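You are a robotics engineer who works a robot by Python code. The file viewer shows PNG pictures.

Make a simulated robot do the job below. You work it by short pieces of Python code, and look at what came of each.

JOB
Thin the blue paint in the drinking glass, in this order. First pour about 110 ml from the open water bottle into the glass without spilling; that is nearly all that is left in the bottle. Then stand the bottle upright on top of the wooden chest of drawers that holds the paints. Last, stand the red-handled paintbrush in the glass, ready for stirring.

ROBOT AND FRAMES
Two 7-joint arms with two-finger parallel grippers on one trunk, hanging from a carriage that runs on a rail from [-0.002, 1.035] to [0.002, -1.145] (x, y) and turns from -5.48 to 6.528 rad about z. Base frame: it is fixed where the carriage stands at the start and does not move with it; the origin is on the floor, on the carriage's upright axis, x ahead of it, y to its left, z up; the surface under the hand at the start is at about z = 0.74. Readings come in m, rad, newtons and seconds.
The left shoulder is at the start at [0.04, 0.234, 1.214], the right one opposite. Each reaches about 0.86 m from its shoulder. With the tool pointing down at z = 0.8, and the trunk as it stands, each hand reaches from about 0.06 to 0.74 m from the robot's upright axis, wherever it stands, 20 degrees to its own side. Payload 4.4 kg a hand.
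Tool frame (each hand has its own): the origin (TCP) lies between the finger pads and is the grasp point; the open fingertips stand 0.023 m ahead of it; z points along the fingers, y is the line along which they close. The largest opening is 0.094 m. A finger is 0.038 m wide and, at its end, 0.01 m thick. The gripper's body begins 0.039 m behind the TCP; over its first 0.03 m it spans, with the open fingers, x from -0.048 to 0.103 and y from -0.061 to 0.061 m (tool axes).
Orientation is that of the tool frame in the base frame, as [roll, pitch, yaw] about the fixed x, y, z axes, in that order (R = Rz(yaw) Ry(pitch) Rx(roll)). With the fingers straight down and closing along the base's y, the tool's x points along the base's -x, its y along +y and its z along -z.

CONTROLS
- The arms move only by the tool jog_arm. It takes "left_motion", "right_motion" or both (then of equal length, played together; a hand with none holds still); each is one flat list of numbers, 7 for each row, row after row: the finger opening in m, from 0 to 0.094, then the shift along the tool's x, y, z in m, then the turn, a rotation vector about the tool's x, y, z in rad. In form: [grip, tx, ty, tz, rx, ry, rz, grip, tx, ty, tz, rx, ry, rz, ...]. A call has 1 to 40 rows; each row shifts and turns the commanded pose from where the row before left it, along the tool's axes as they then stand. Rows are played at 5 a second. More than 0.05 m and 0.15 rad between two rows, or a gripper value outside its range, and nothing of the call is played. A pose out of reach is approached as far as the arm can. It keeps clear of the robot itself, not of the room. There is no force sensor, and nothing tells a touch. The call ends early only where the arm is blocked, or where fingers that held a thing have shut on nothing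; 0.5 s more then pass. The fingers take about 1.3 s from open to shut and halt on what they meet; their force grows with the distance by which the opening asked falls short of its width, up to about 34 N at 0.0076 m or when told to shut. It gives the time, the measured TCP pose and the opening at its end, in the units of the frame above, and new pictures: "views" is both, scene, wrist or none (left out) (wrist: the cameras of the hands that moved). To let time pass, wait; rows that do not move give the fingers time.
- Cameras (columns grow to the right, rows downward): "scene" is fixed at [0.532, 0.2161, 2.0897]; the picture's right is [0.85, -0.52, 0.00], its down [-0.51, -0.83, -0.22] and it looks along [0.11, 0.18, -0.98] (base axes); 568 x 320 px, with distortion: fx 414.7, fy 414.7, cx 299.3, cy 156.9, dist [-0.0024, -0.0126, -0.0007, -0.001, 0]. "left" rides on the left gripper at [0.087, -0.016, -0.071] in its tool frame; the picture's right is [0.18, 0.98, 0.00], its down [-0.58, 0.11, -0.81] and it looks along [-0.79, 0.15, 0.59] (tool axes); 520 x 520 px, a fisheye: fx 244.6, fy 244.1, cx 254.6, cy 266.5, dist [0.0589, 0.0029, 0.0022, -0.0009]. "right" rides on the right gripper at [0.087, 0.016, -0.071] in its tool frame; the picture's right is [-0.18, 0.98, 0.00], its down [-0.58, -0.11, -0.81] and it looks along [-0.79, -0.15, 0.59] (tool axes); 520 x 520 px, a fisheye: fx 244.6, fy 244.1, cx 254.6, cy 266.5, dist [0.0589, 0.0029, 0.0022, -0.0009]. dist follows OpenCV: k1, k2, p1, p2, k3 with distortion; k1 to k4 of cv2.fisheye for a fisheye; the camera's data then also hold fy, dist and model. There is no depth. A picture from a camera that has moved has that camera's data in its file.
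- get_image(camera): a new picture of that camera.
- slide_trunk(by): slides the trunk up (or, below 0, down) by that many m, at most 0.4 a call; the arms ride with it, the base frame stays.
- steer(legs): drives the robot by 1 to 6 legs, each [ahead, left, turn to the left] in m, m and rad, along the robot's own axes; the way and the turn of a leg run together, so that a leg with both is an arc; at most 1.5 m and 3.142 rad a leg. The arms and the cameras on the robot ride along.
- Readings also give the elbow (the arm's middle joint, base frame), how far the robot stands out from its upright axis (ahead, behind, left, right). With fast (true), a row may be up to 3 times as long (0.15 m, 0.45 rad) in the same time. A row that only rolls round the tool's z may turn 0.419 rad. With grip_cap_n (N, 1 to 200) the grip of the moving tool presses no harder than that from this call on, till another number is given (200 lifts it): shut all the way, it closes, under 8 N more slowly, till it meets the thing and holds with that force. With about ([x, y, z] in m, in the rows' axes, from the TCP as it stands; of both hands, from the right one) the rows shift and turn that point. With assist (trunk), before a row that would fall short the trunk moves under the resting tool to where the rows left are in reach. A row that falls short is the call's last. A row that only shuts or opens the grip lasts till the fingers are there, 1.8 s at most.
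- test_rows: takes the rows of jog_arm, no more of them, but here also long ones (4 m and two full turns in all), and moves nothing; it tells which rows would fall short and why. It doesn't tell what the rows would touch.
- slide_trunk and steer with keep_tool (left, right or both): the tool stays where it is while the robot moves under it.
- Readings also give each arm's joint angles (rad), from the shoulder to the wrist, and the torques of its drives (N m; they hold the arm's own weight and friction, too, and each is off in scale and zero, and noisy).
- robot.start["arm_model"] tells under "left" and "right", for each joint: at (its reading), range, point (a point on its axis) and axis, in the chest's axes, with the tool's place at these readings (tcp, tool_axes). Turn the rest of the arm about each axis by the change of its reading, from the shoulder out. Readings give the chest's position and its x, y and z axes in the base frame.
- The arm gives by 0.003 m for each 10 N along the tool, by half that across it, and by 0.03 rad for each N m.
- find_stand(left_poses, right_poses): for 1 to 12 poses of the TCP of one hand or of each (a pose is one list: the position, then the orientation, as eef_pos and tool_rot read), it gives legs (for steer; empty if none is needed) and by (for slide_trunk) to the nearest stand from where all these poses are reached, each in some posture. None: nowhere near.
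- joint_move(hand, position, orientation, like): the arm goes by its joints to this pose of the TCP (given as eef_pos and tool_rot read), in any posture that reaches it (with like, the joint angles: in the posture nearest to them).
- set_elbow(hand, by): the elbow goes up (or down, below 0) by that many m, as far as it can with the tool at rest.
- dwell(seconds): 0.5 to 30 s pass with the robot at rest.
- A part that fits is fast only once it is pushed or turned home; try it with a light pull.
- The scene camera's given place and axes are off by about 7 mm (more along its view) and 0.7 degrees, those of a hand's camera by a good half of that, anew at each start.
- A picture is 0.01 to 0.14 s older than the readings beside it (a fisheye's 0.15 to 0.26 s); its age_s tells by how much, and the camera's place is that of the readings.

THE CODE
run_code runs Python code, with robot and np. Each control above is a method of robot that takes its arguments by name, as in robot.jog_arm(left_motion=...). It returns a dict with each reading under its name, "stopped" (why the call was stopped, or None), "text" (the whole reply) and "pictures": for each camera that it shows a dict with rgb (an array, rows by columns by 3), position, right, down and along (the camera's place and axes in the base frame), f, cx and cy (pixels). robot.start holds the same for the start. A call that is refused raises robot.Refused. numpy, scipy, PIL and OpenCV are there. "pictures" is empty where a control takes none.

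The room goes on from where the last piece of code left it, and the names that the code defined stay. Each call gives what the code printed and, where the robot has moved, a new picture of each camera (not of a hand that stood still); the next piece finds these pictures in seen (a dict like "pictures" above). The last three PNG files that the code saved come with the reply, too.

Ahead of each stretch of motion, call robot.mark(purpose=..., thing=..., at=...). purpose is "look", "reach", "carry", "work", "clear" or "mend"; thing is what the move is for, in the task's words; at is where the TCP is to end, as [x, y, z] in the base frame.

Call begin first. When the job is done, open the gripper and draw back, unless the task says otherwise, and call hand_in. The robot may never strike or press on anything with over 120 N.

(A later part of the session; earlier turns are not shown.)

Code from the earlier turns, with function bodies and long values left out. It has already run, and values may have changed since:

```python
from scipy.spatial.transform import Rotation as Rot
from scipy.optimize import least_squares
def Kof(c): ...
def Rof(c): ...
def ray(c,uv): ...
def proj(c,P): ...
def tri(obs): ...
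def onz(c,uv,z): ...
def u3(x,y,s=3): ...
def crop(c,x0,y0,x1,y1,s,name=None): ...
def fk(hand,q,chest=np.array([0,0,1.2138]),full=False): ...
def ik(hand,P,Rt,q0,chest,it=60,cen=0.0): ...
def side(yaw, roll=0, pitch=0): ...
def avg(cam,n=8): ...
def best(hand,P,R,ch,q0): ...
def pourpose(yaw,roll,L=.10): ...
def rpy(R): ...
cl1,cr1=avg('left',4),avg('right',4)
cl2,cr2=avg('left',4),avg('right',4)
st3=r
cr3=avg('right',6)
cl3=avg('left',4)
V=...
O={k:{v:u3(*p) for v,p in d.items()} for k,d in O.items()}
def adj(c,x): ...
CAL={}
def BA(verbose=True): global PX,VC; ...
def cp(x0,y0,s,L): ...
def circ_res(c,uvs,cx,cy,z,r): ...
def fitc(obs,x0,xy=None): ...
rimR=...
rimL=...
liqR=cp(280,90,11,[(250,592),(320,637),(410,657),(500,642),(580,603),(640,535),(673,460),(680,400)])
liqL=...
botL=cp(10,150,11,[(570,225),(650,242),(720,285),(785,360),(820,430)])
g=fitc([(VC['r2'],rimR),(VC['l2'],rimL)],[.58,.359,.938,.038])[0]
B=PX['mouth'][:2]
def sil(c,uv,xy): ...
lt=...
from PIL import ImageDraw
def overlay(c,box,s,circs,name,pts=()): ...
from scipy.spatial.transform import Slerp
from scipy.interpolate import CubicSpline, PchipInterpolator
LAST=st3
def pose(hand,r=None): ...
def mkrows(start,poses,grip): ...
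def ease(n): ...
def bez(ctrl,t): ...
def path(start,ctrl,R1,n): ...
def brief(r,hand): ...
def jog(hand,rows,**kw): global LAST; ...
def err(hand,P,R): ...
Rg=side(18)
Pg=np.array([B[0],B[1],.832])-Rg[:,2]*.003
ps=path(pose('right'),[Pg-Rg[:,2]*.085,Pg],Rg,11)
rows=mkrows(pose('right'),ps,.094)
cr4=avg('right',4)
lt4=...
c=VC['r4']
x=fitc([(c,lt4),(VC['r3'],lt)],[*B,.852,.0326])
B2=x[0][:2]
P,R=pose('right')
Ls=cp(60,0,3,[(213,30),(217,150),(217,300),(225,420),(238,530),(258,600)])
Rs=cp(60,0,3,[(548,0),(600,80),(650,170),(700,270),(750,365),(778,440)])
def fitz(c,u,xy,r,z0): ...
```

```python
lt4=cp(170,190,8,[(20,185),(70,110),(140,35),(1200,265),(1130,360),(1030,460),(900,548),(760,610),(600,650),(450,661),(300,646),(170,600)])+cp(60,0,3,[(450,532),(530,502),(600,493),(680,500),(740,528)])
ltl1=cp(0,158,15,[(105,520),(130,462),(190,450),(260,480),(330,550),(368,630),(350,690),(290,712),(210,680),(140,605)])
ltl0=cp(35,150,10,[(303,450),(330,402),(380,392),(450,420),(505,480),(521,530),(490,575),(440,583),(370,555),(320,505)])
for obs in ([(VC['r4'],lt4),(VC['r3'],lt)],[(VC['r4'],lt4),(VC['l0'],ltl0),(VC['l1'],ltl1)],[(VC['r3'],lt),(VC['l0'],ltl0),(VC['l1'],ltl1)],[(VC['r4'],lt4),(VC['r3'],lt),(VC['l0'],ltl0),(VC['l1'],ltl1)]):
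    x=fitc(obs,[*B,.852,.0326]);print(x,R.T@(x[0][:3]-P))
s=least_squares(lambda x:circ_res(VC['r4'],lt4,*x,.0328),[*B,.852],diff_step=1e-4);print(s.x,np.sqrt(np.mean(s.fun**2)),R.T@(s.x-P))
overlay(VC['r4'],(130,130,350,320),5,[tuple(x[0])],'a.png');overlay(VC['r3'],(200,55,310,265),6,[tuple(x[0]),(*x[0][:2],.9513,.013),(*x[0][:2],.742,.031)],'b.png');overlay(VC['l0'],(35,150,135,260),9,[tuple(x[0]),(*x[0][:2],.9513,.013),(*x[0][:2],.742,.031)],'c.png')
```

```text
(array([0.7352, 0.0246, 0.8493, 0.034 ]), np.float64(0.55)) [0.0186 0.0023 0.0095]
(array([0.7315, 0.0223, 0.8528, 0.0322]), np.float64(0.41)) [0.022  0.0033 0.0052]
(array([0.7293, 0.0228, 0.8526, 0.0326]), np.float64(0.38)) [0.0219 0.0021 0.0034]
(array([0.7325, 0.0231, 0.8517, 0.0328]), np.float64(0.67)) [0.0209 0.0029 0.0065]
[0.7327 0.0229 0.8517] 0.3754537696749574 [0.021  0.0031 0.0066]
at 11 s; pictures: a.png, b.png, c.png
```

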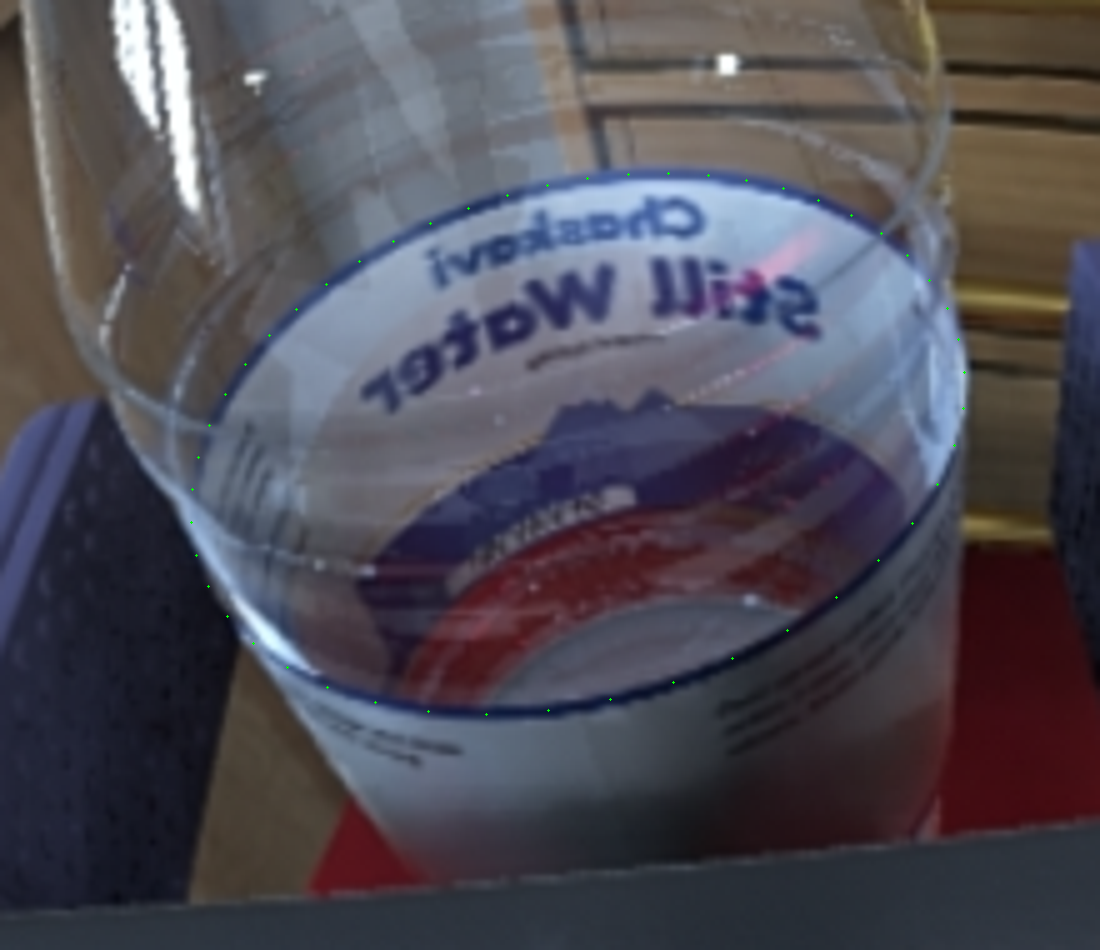

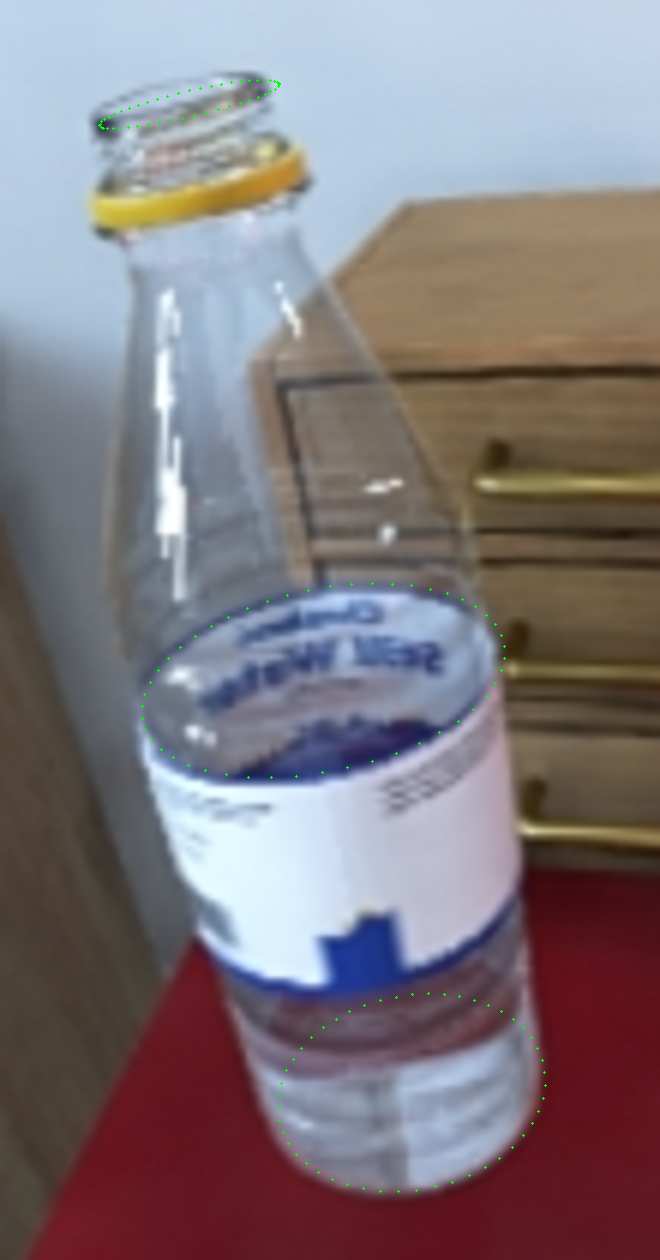

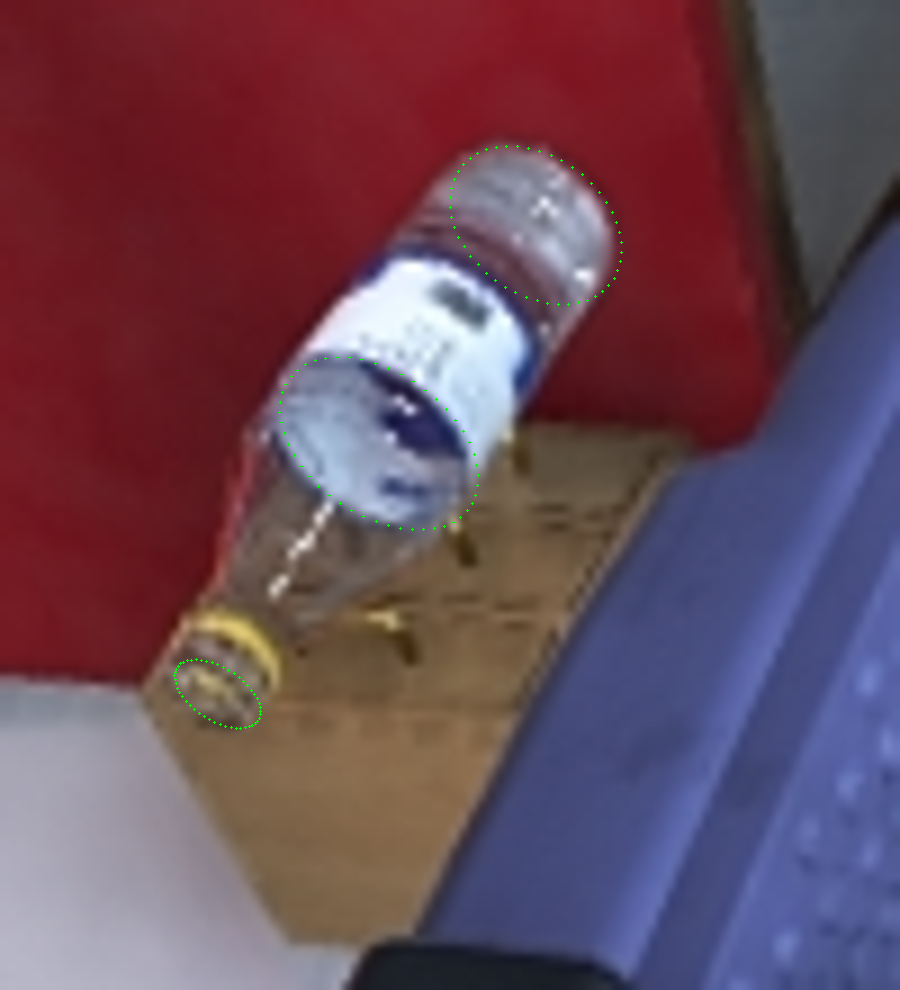

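```python
robot.mark(purpose='reach',thing='open water bottle',at=(P+R@[0,.002,.002]).tolist())
jog('right',[0.075,0,.002,.002,0,0,0, 0.0,0,0,0,0,0,0],grip_cap_n=18);st5=LAST
cr5=avg('right',3);crop(cr5,130,130,350,320,5,'a.png')
Pgr,Rgr=pose('right')
```

```text
t 12.9 stopped None pos [0.7293, 0.0214, 0.8314] rot [-3.076, -1.563, 0.25] w 0.0614 
 q [0.965, 0.621, -1.279, 1.323, -0.909, -0.4, -1.077] tau [24.29, 4.03, 10.78, 3.86, -0.21, -0.47, 0.05] el [0.3096, -0.2039, 0.9062] chest [0.0003, 0.2237, 1.0833]
at 13 s; pictures: scene, right, a.png
```

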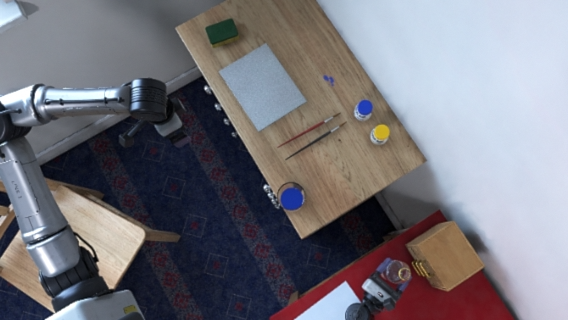

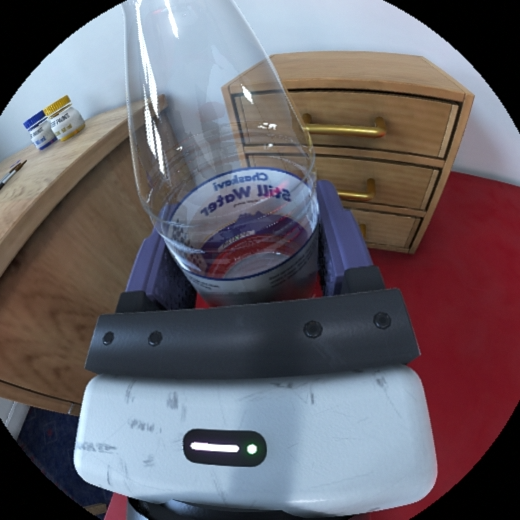

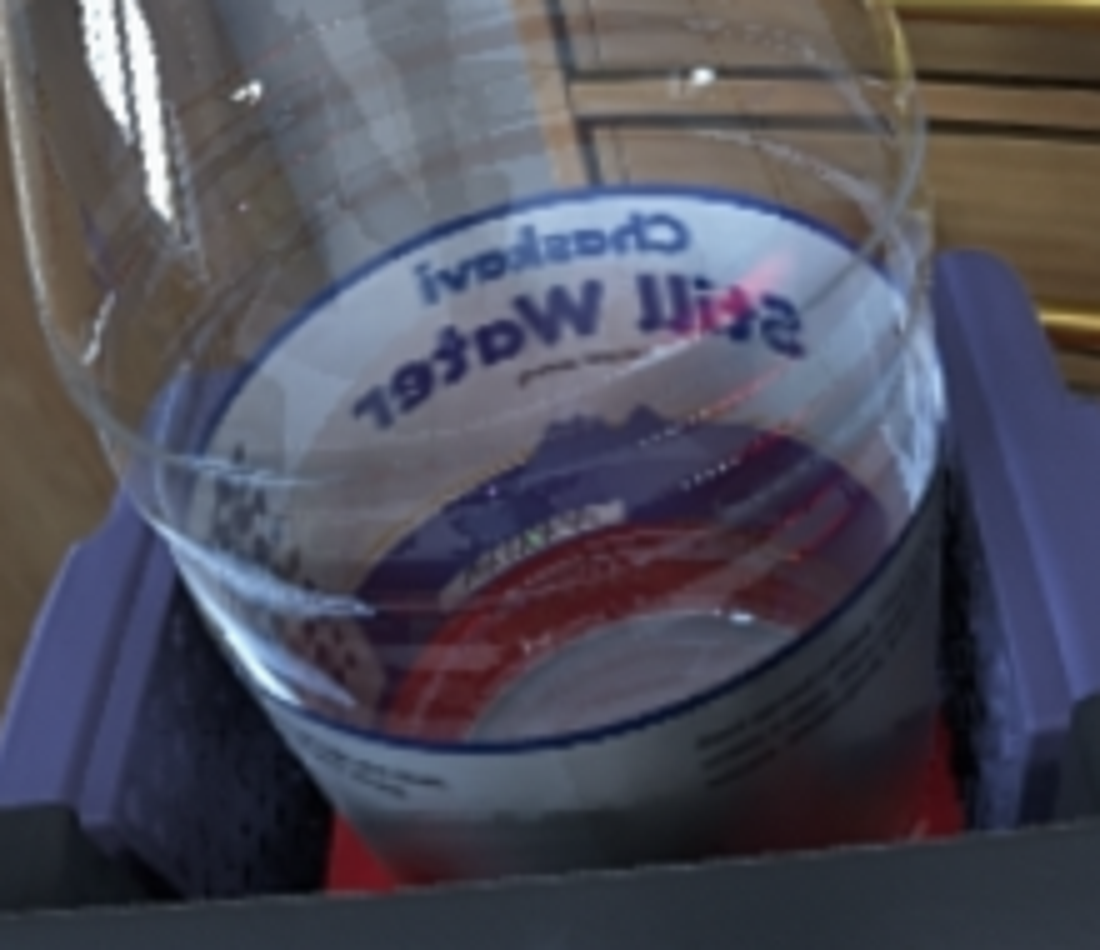

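```python
hz=np.array([0.002,.006,.125,.135,.143,.155,.166,.179,.19,.195,.212]);hr=np.array([.027,.031,.0315,.031,.029,.025,.021,.016,.012,.0108,.0108])
gx=np.arange(-.033,.033,.0007);gz=np.arange(.002,.212,.001)
X,Y,Z=np.meshgrid(gx,gx,gz,indexing='ij');ins=X**2+Y**2<np.interp(Z,hz,hr)**2;Xi,Zi=X[ins],Z[ins];dv=.0007**2*.001*1e6
print('capacity',ins.sum()*dv,[(h,round((Zi<h).sum()*dv)) for h in (.036,.04,.044)])
def keep(t):
    t=np.radians(t);h=Zi*np.cos(t)-Xi*np.sin(t);lip=max(.212*np.cos(t)-.0108*np.sin(t),.195*np.cos(t)-.0108*np.sin(t));return (h<lip).sum()*dv
print([(t,round(keep(t))) for t in range(80,112,2)])
GL=np.array([.580,.3584,.942])
ax_t=Rgr.T@[0,0,1.];mouth_t=np.array([0,0,.004])+ax_t*.120;base_t=np.array([0,0,.004])-ax_t*.0924
lip_t=mouth_t+[0,-.0115,0]
YAW=42;lat=np.array([-np.sin(np.radians(YAW)),np.cos(np.radians(YAW)),0])
def lippose(roll,back,up):
    R=side(YAW,roll);return GL-lat*back+[0,0,up]-R@lip_t,R
# surface points of bottle and hand, in tool axes
th=np.linspace(0,2*np.pi,24,endpoint=False)
oz=np.r_[np.linspace(0,.19,20),.197,.202,.212];orad=np.r_[np.interp(oz[:20],hz,hr)+.0015,.0165,.0165,.013]
bp=np.array([base_t+ax_t*z+[0,r*np.cos(a),r*np.sin(a)] for z,r in zip(oz,orad) for a in th])
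hp=np.array([[x,y,z] for x in np.linspace(-.048,.048,5) for y in np.linspace(-.061,.061,5) for z in (-.039,-.07,-.11,-.16)]+[[x,y,z] for x in (.07,.11) for y in (-.015,.045) for z in (-.045,-.1)]+[[x,y,z] for x in (-.02,.02) for y in (-.05,.05) for z in (.023,-.02)])
def clear(P,R,pts):
    W=P+pts@R.T
    dg=np.hypot(np.maximum(np.linalg.norm(W[:,:2]-GL[:2],axis=1)-.04,0),np.maximum(W[:,2]-.943,0)).min()
    dc=np.linalg.norm(np.maximum(np.maximum([.53,.247,0]-W,W-[1,1.05,.849]),0),axis=1).min()
    db=np.linalg.norm(np.maximum(np.maximum([.79,-.09,0]-W,W-[1,.06,.88]),0),axis=1).min()
    return np.round([dg,dc,db],3)
P1,R1=lippose(65,.028,.045);print(P1)
st=pose('right');n=24;carry=[]
for t in ease(n):
    p=bez([st[0],st[0]+[-.005,0,.15],[.69,.12,1.0],P1],t)
    u=np.clip((t-.3)/.7,0,1);u=u*u*(2-u);y=np.clip((t-.1)/.8,0,1);y=y*y*(3-2*y)
    carry.append((p,side(18+(YAW-18)*y,65*u)))
for p,R in carry[::2]+[carry[-1]]: print(p,clear(p,R,bp),clear(p,R,hp))
pour=[lippose(r_,b,u) for r_,b,u in ((72,.022,.036),(79,.016,.028),(85,.012,.022),(90,.012,.019),(95,.011,.017),(100,.01,.016),(105,.01,.016),(110,.01,.016),(115,.01,.016))]
for p,R in pour: print(p,clear(p,R,bp),clear(p,R,hp))
print(robot.test_rows(right_motion=mkrows(st,carry+pour,0))['text'])
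```

```text
capacity 504.97538 [(0.036, 101), (0.04, 113), (0.044, 126)]
[(80, 358), (82, 316), (84, 271), (86, 226), (88, 180), (90, 136), (92, 99), (94, 67), (96, 41), (98, 24), (100, 15), (102, 9), (104, 5), (106, 2), (108, 1), (110, 1)]
[0.6725 0.2511 0.9468]
[0.7292 0.0214 0.8337] [0.296 0.192 0.024] [0.266 0.171 0.023]
[0.7285 0.0219 0.85  ] [0.295 0.191 0.025] [0.265 0.17  0.024]
[0.7266 0.025  0.877 ] [0.292 0.188 0.027] [0.261 0.168 0.026]
[0.7229 0.0333 0.9078] [0.283 0.18  0.03 ] [0.253 0.164 0.03 ]
[0.7172 0.0489 0.9362] [0.266 0.164 0.036] [0.239 0.158 0.049]
[0.7098 0.0725 0.9578] [0.241 0.148 0.041] [0.219 0.148 0.072]
[0.7013 0.1032 0.9704] [0.208 0.132 0.049] [0.19  0.13  0.094]
[0.6927 0.1385 0.9738] [0.167 0.114 0.062] [0.153 0.107 0.115]
[0.685  0.1749 0.97  ] [0.123 0.093 0.083] [0.115 0.082 0.13 ]
[0.679  0.2083 0.9619] [0.081 0.072 0.107] [0.082 0.062 0.151]
[0.6748 0.2344 0.9532] [0.048 0.057 0.126] [0.058 0.051 0.168]
[0.6728 0.2491 0.9476] [0.031 0.048 0.137] [0.044 0.039 0.179]
[0.6725 0.2511 0.9468] [0.028 0.047 0.139] [0.042 0.038 0.18 ]
[0.6712 0.2525 0.9519] [0.023 0.058 0.142] [0.033 0.044 0.186]
[0.6687 0.2553 0.9585] [0.017 0.071 0.147] [0.026 0.05  0.189]
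[0.6664 0.2578 0.9651] [0.013 0.081 0.153] [0.021 0.056 0.188]
[0.666  0.2583 0.9726] [0.013 0.091 0.157] [0.019 0.063 0.185]
[0.6644 0.2601 0.981 ] [0.012 0.096 0.165] [0.018 0.067 0.185]
[0.6621 0.2626 0.9902] [0.012 0.102 0.176] [0.018 0.073 0.188]
[0.66   0.265  1.0002] [0.013 0.107 0.189] [0.019 0.08  0.192]
[0.6572 0.2681 1.0099] [0.014 0.108 0.204] [0.02  0.087 0.199]
[0.6539 0.2717 1.0192] [0.014 0.108 0.22 ] [0.02  0.095 0.207]
every row is in reach
at 13 s; pictures: scene
```

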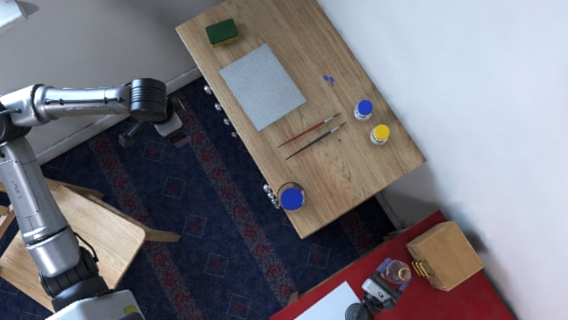

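```python
robot.mark(purpose='carry',thing='open water bottle, to the drinking glass',at=P1.tolist())
jog('right',mkrows(st,carry,0));err('right',P1,R1);st6=LAST
cr6,cl6,cs6=avg('right',3),avg('left',4),avg('scene',2)
def show(crr,cll,css,lev=.876):
    P,R=pose('right');mp=P+np.array([mouth_t+[0,.013*np.cos(a),.013*np.sin(a)] for a in th])@R.T
    C=[(*GL,.0388),(*GL[:2],lev,.035)]
    overlay(adj(cll,CAL['left']),(0,150,130,290),8,C,'a.png',mp);overlay(adj(css,CAL['scene']),(255,165,355,265),10,C,'b.png',mp);overlay(adj(crr,CAL['right']),(0,0,400,330),3,C,'c.png')
show(cr6,cl6,cs6)
```

```text
t 18.1 stopped None pos [0.6713, 0.2507, 0.946] rot [1.564, -0.434, 2.308] w 0.0614 
 q [1.517, 0.382, -1.892, 1.515, -0.693, -0.538, -1.976] tau [28.48, -0.32, 12.0, 0.27, -0.42, -0.78, 0.01] el [0.4012, -0.125, 1.0549] chest [-0.0005, 0.2229, 1.0842]
 err [-0.0012 -0.0004 -0.0008] [ 0.0024 -0.0061  0.0013]
at 18 s; pictures: scene, right, a.png, b.png, c.png
```

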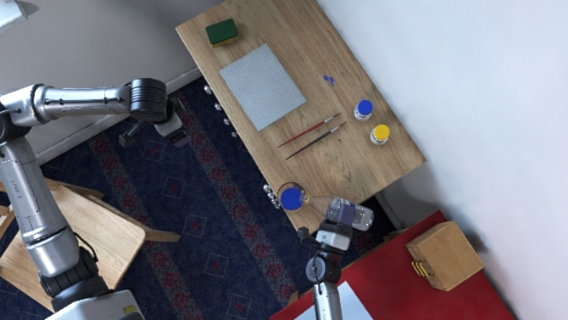

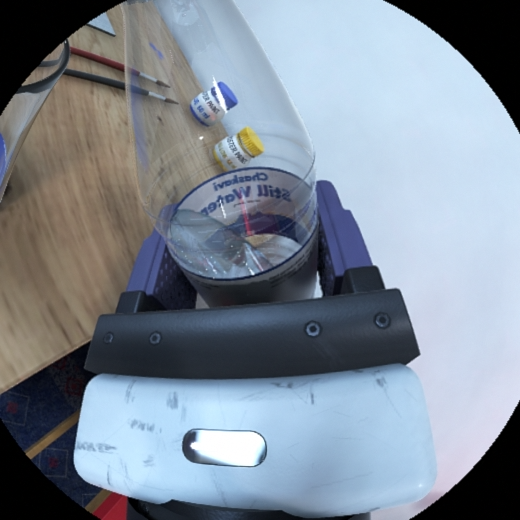

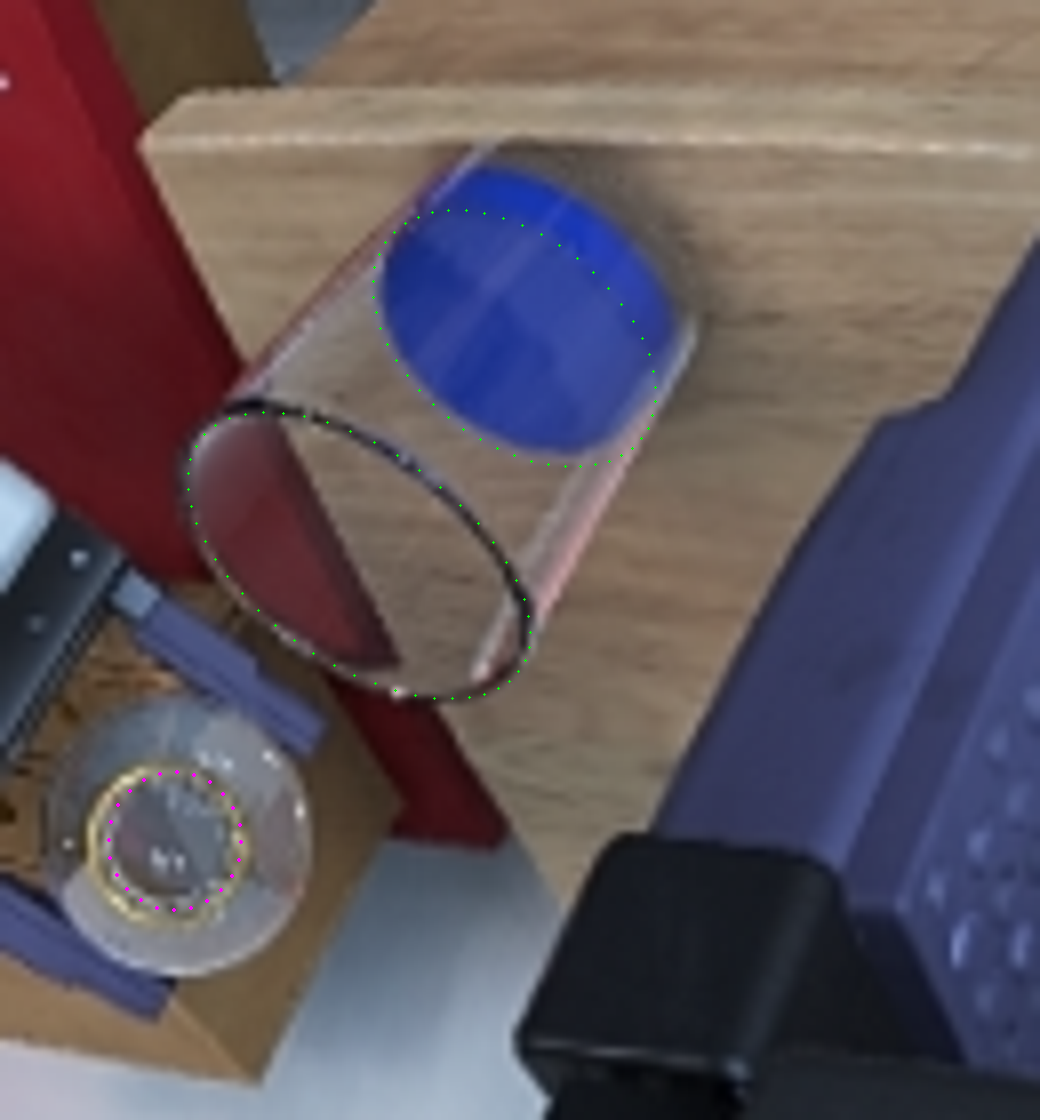

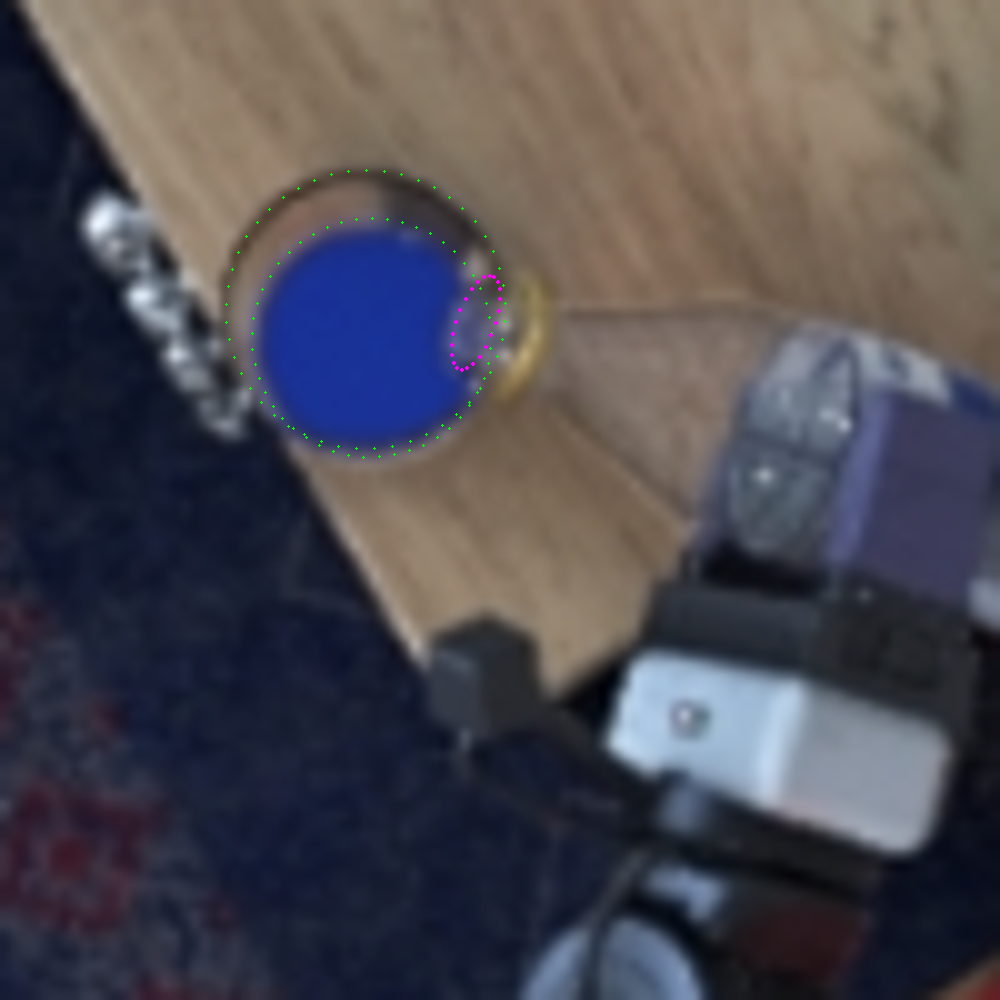

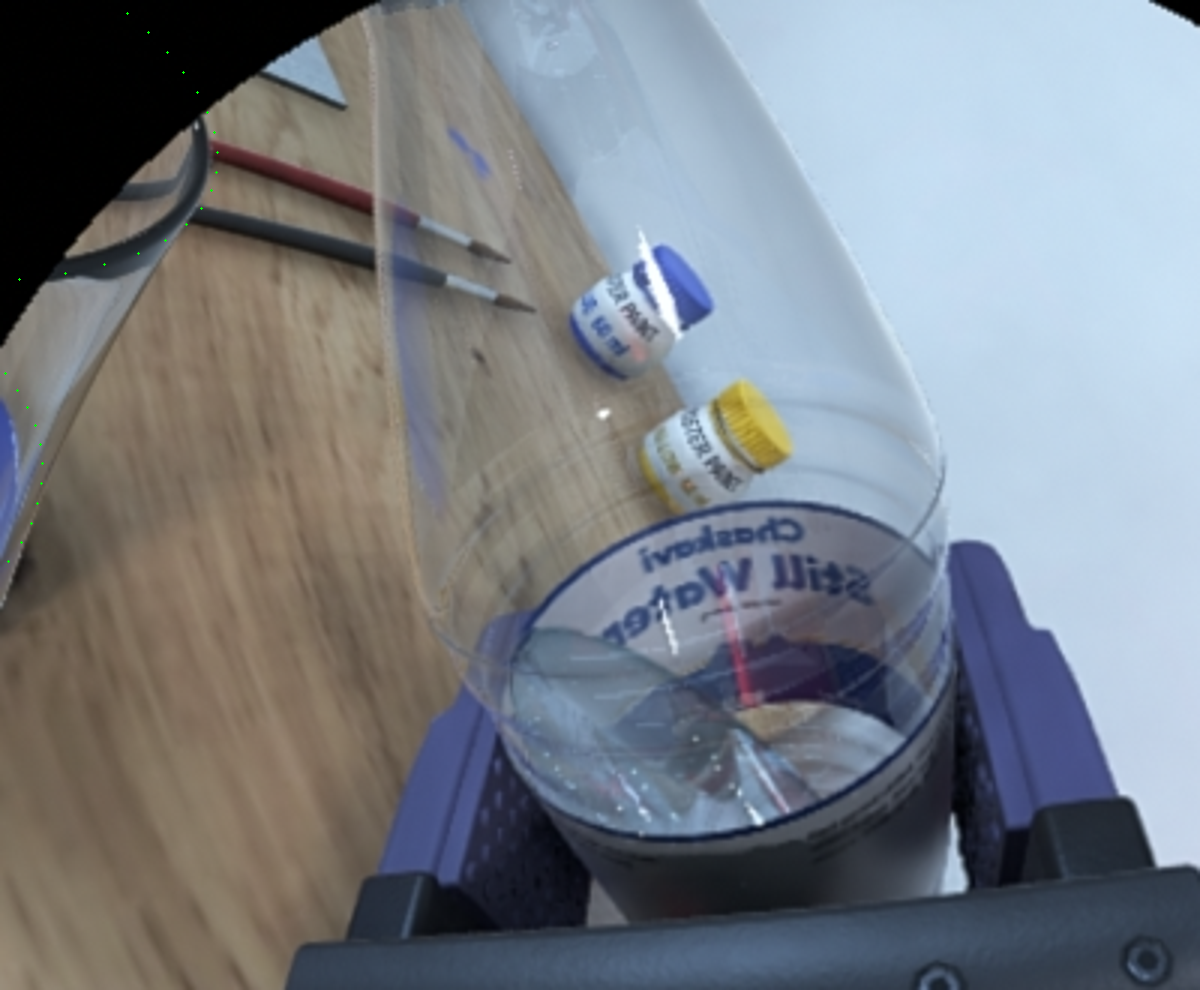

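```python
from scipy.ndimage import map_coordinates
def blue_edge(c,center,n=48,rmax=34):
    f=c['flt'];b=(f[...,2]-f[...,0]);out=[]
    for a in np.linspace(0,2*np.pi,n,endpoint=False):
        s=np.arange(0,rmax,.1);xs=center[0]+s*np.cos(a);ys=center[1]+s*np.sin(a);v=map_coordinates(b,[ys,xs],order=1)
        i=np.argmax(v<45)
        hi=v[max(i-25,0)];lo=v[min(i+20,len(v)-1)];t=(hi+lo)/2;j=max(i-25,0)+np.argmax(v[max(i-25,0):]<t);out.append([xs[j],ys[j]])
    return np.array(out)
def hull_res(c,E,cx,cy,zb,zt,rb,rt):
    t=np.linspace(0,2*np.pi,180)
    Q=np.r_[proj(c,np.c_[cx+rb*np.cos(t),cy+rb*np.sin(t),0*t+zb]),proj(c,np.c_[cx+rt*np.cos(t),cy+rt*np.sin(t),0*t+zt])]
    from scipy.spatial import ConvexHull
    H=ConvexHull(Q).equations;return (E@H[:,:2].T+H[:,2]).max(1)
VC['l6']=adj(cl6,CAL['left']);VC['l3']=adj(cl3,CAL['left'])
EE={v:blue_edge(VC[v],proj(VC[v],[*GL[:2],.868])[0]) for v in ('l2','l3','l6','s')}
for v in ('l2','l3','l6'):
    s=least_squares(lambda x:hull_res(VC[v],EE[v],GL[0]+x[3]*.74,GL[1]+x[3]*.67,x[0],x[1],x[2],x[2]),[.861,.874,.034,0.0001],x_scale=.001,loss='soft_l1',f_scale=.3);print(v,s.x,np.sqrt(np.mean(s.fun**2)))
s=least_squares(lambda x:hull_res(VC['s'],EE['s'],x[0],x[1],.861,.874,x[2],x[2]),[*GL[:2],.034],x_scale=.001,loss='soft_l1',f_scale=.3);print('scene',s.x)
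c=VC['l6']
print('glass outer sil',[sil(c,p,GL[:2]) for p in cp(0,150,8,[(470,148),(350,268),(230,395),(697,335),(615,495),(540,625)])])
c=adj(cr6,CAL['right']);print([sil(c,p,GL[:2]) for p in cp(0,0,3,[(0,605),(45,480),(100,370),(160,265),(205,180)])])
# water edge on the far wall of the bottle
P,R=pose('right')
def onbottle(c,uv,P,R):
    o,d=ray(c,uv);ts=np.arange(.02,.3,.0002);W=(o+ts[:,None]*d-P)@R-base_t;h=W@ax_t;rr=np.linalg.norm(W-h[:,None]*ax_t,axis=1)
    i=np.where(rr<np.interp(h,hz,hr))[0]
    return (o+ts[i[0]]*d,o+ts[i[-1]]*d) if len(i) else None
def vol_below(z,P,R):
    W=P+(base_t+Zi[:,None]*ax_t+Xi[:,None]*np.array([0,1.,0]))@R.T;return (W[:,2]<z).sum()*dv
for p in cp(0,0,3,[(560,628),(620,647),(680,680),(740,728),(790,775)]):
    w=onbottle(c,p,P,R)[1];print(w,vol_below(w[2],P,R))
crop(cr6,150,150,330,300,7,'a.png');crop(cr3,0,180,60,275,12,'b.png')
```

```text
l2 [ 0.8602  0.8757  0.0325 -0.0002] 0.27737116490992997
l3 [ 0.86    0.8756  0.0325 -0.0012] 0.2818405586825448
l6 [ 0.8601  0.8759  0.0323 -0.0014] 0.28648731769301666
scene [0.5794 0.3592 0.0326]
glass outer sil [(np.float64(0.8433), np.float64(0.0345)), (np.float64(0.8889), np.float64(0.037)), (np.float64(0.9305), np.float64(0.0395)), (np.float64(0.8438), np.float64(0.0325)), (np.float64(0.8941), np.float64(0.0369)), (np.float64(0.9316), np.float64(0.0378))]
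[(np.float64(0.8442), np.float64(0.0333)), (np.float64(0.8839), np.float64(0.035)), (np.float64(0.9105), np.float64(0.0368)), (np.float64(0.9308), np.float64(0.0379)), (np.float64(0.9442), np.float64(0.0374))]
[0.6654 0.2833 0.928 ] 146.89024
[0.6798 0.2785 0.9275] 143.64987
[0.695  0.27   0.9269] 139.89059
[0.7118 0.2568 0.9256] 131.54932
[0.7271 0.2419 0.9243] 123.53439
at 18 s; pictures: a.png, b.png
```

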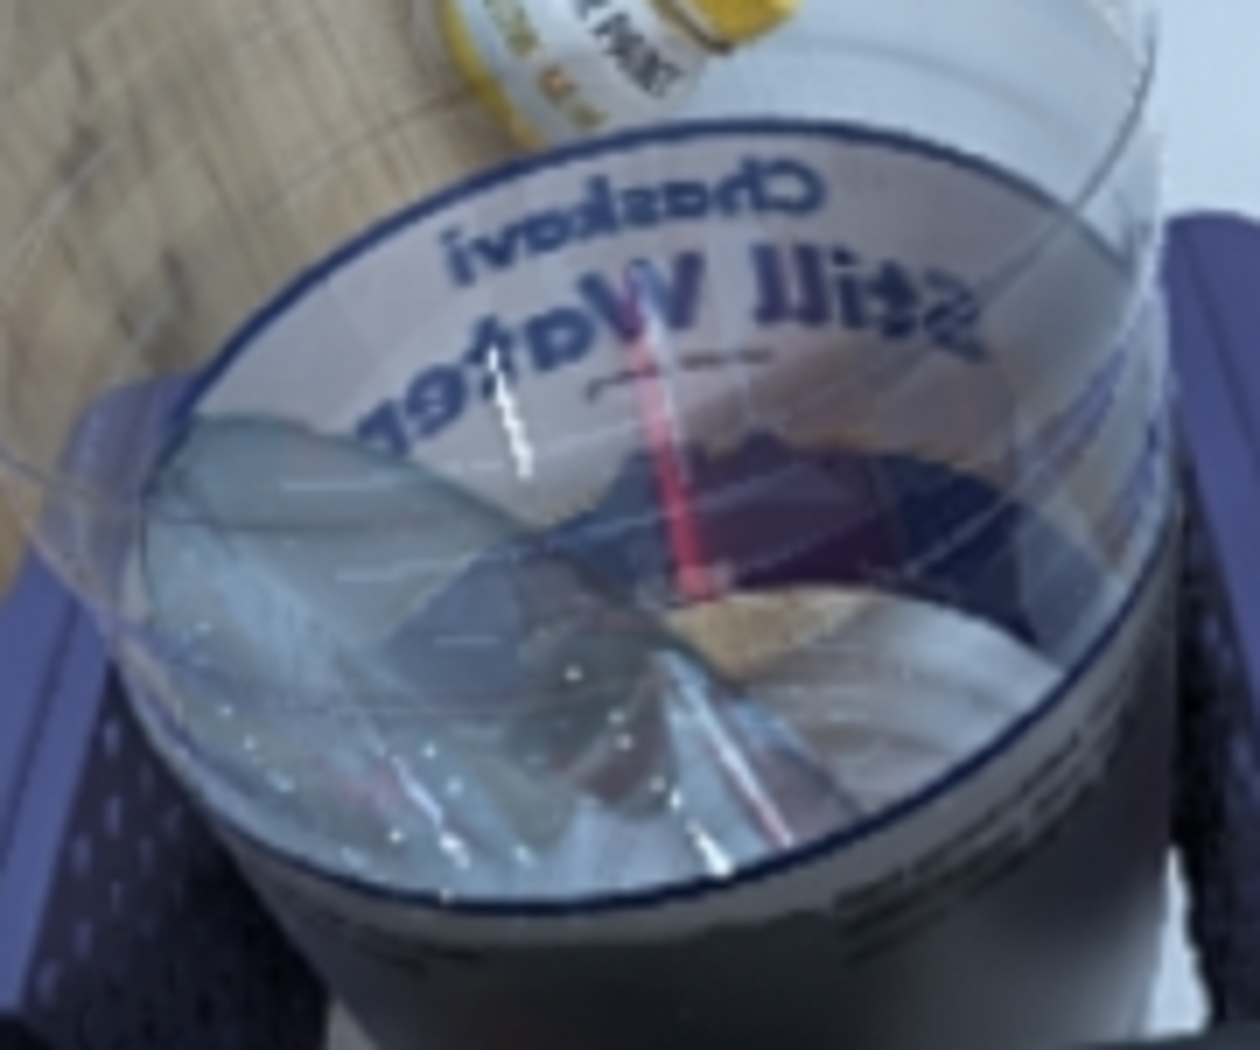

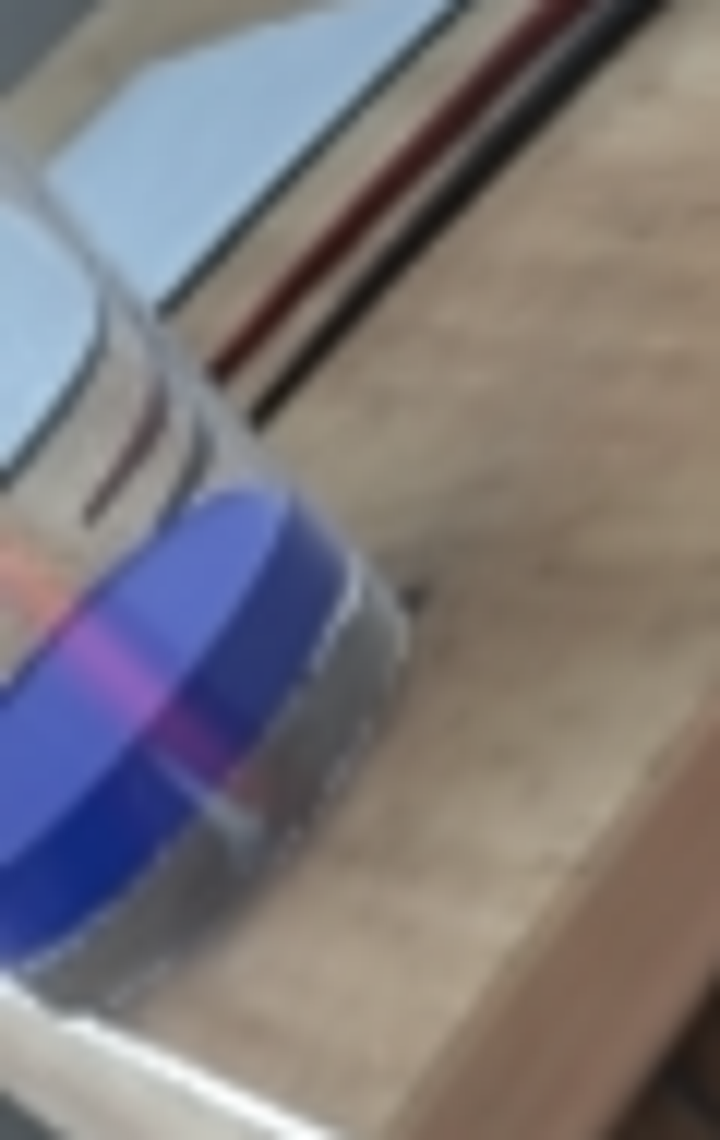

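```python
def lp(roll): return lippose(roll,np.interp(roll,[65,78,86,95,100],[.028,.016,.011,.010,.008]),np.interp(roll,[65,78,86,92,100],[.045,.030,.022,.019,.017]))
f=PchipInterpolator([0,2,6,10,14,36,37],[65,68,78,85,88,95,95])
rolls=f(np.arange(1,37));print(rolls.round(1))
ps=[lp(r_) for r_ in rolls]
robot.mark(purpose='work',thing='pour water from the bottle into the drinking glass',at=ps[-1][0].tolist())
r=jog('right',mkrows((P1,R1),ps,0),views='both');err('right',*ps[-1]);cur=ps[-1]
a=robot.get_image(camera='left');print(a.get('clock'));crop(a['pictures']['left'],0,150,130,290,8,'a.png')
crop(r['pictures']['scene'],255,165,355,265,10,'b.png');crop(r['pictures']['right'],0,0,400,330,3,'c.png')
```

```text
[66.3 68.  70.2 72.9 75.6 78.  80.1 82.  83.7 85.  86.  86.8 87.5 88.  88.5 89.  89.5 89.9 90.4 90.8 91.3 91.7 92.1 92.5 92.9 93.2 93.5 93.8 94.1
 94.3 94.5 94.7 94.8 94.9 95.  95. ]
t 25.3 stopped None pos [0.6621, 0.2606, 0.9803] rot [1.572, 0.088, 2.304] w 0.0614 
 q [1.726, 0.325, -2.1, 1.578, -0.606, -0.639, -2.353] tau [27.47, 1.1, 12.32, -1.6, -0.43, -0.76, 0.03] el [0.4, -0.1083, 1.1245] chest [-0.0004, 0.223, 1.0842]
 err [-0.0016 -0.0002 -0.0019] [-0.0013  0.0004  0.0001]
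None
at 26 s; pictures: scene, right, a.png, b.png, c.png
```

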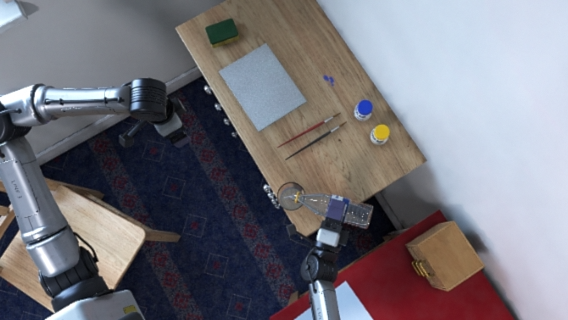

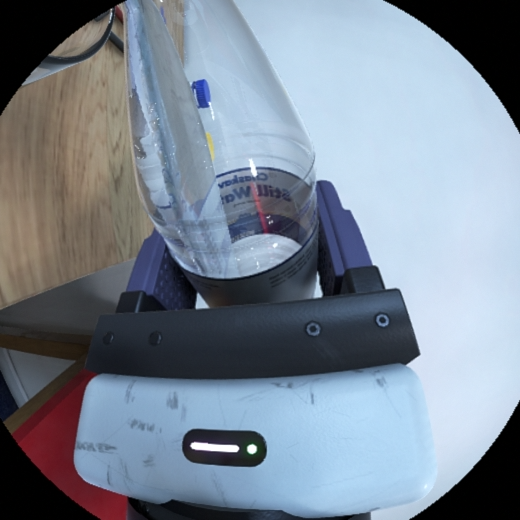

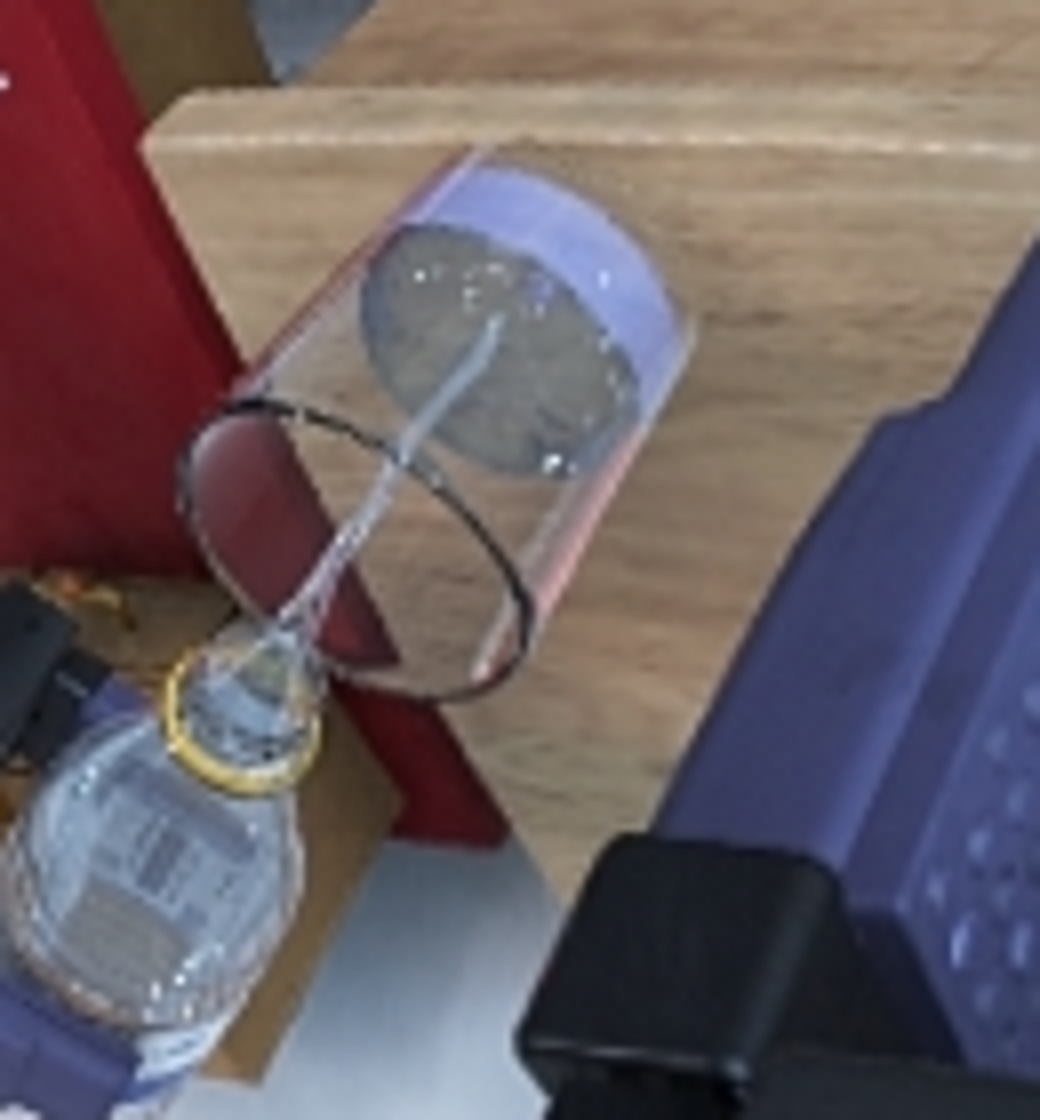

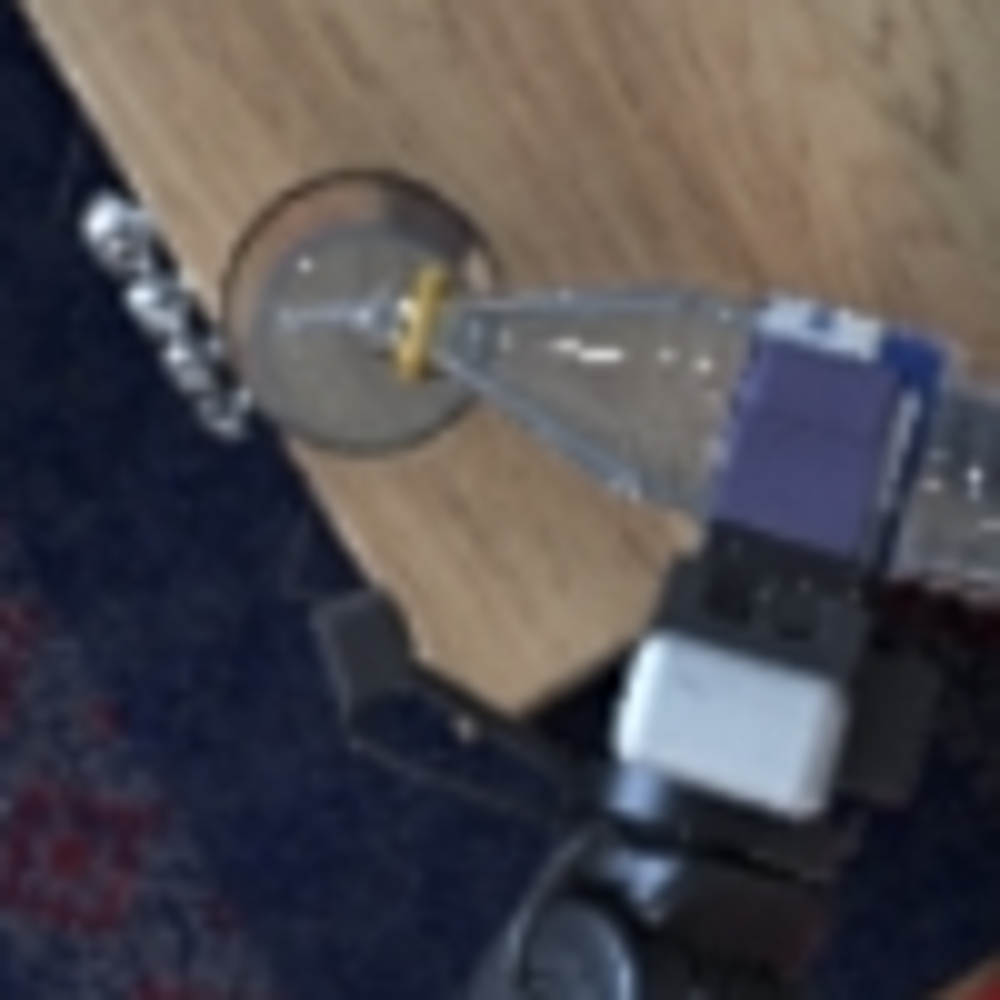

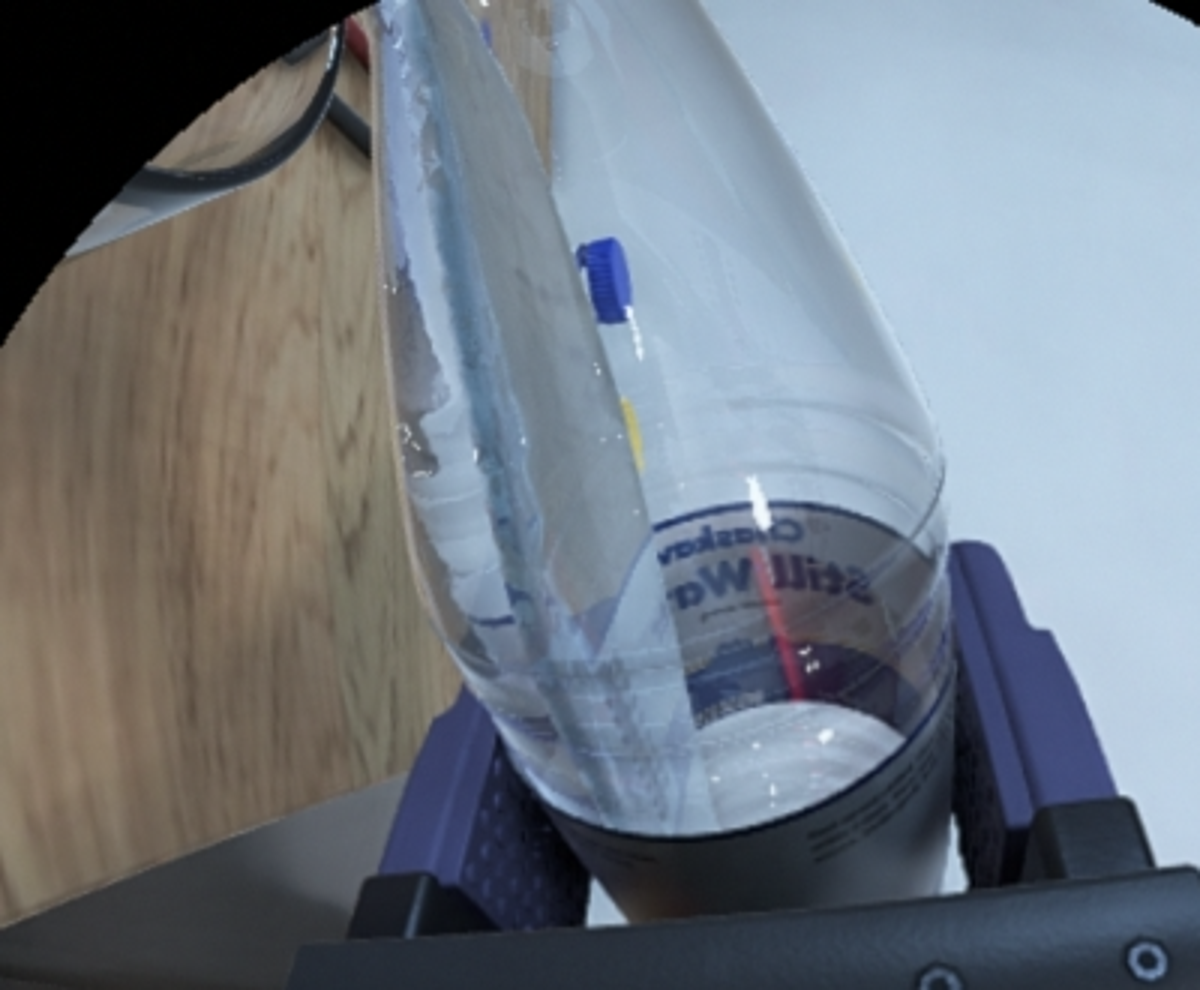

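```python
def rin(z): return .033+.064*(z-.876)
def ml(z,z0=.8757): return np.pi*(rin(z)**2+rin(z)*rin(z0)+rin(z0)**2)/3*(z-z0)*1e6
CL=dict(VC['l6']);Gx=GL[:2]-.0014*np.array([.74,.67])
a0=np.arctan2(*(CL['position'][:2]-Gx)[::-1])
def level(rgb):
    b=rgb[...,2].astype(float)-rgb[...,0];zs=np.arange(.85,.935,.00025);prof=0
    for a in a0+np.radians(np.linspace(-45,45,31)):
        uv=proj(CL,np.c_[Gx[0]+rin(zs)*np.cos(a),Gx[1]+rin(zs)*np.sin(a),zs]);prof=prof+map_coordinates(b,[uv[:,1],uv[:,0]],order=1)/31
    d=np.convolve(np.gradient(prof),np.ones(7)/7,'same');zb=zs[np.argmax(d*(zs<.87))];zt=zs[np.argmin(d*(zs<.93))]
    return round(zb,4),round(zt,4),round(ml(zt),1)
print('before',level(a['pictures']['left']['rgb']))
a=robot.get_image(camera='left');print(a['text'],level(a['pictures']['left']['rgb']))
c=dict(CL);c['rgb']=a['pictures']['left']['rgb'];z=level(c['rgb'])[1]
overlay(c,(0,150,130,290),8,[(*Gx,z,rin(z))],'a.png')
```

```text
before (np.float64(0.8595), np.float64(0.8815), np.float64(20.0))
taken (np.float64(0.8592), np.float64(0.8882), np.float64(43.9))
at 29 s; pictures: a.png
```

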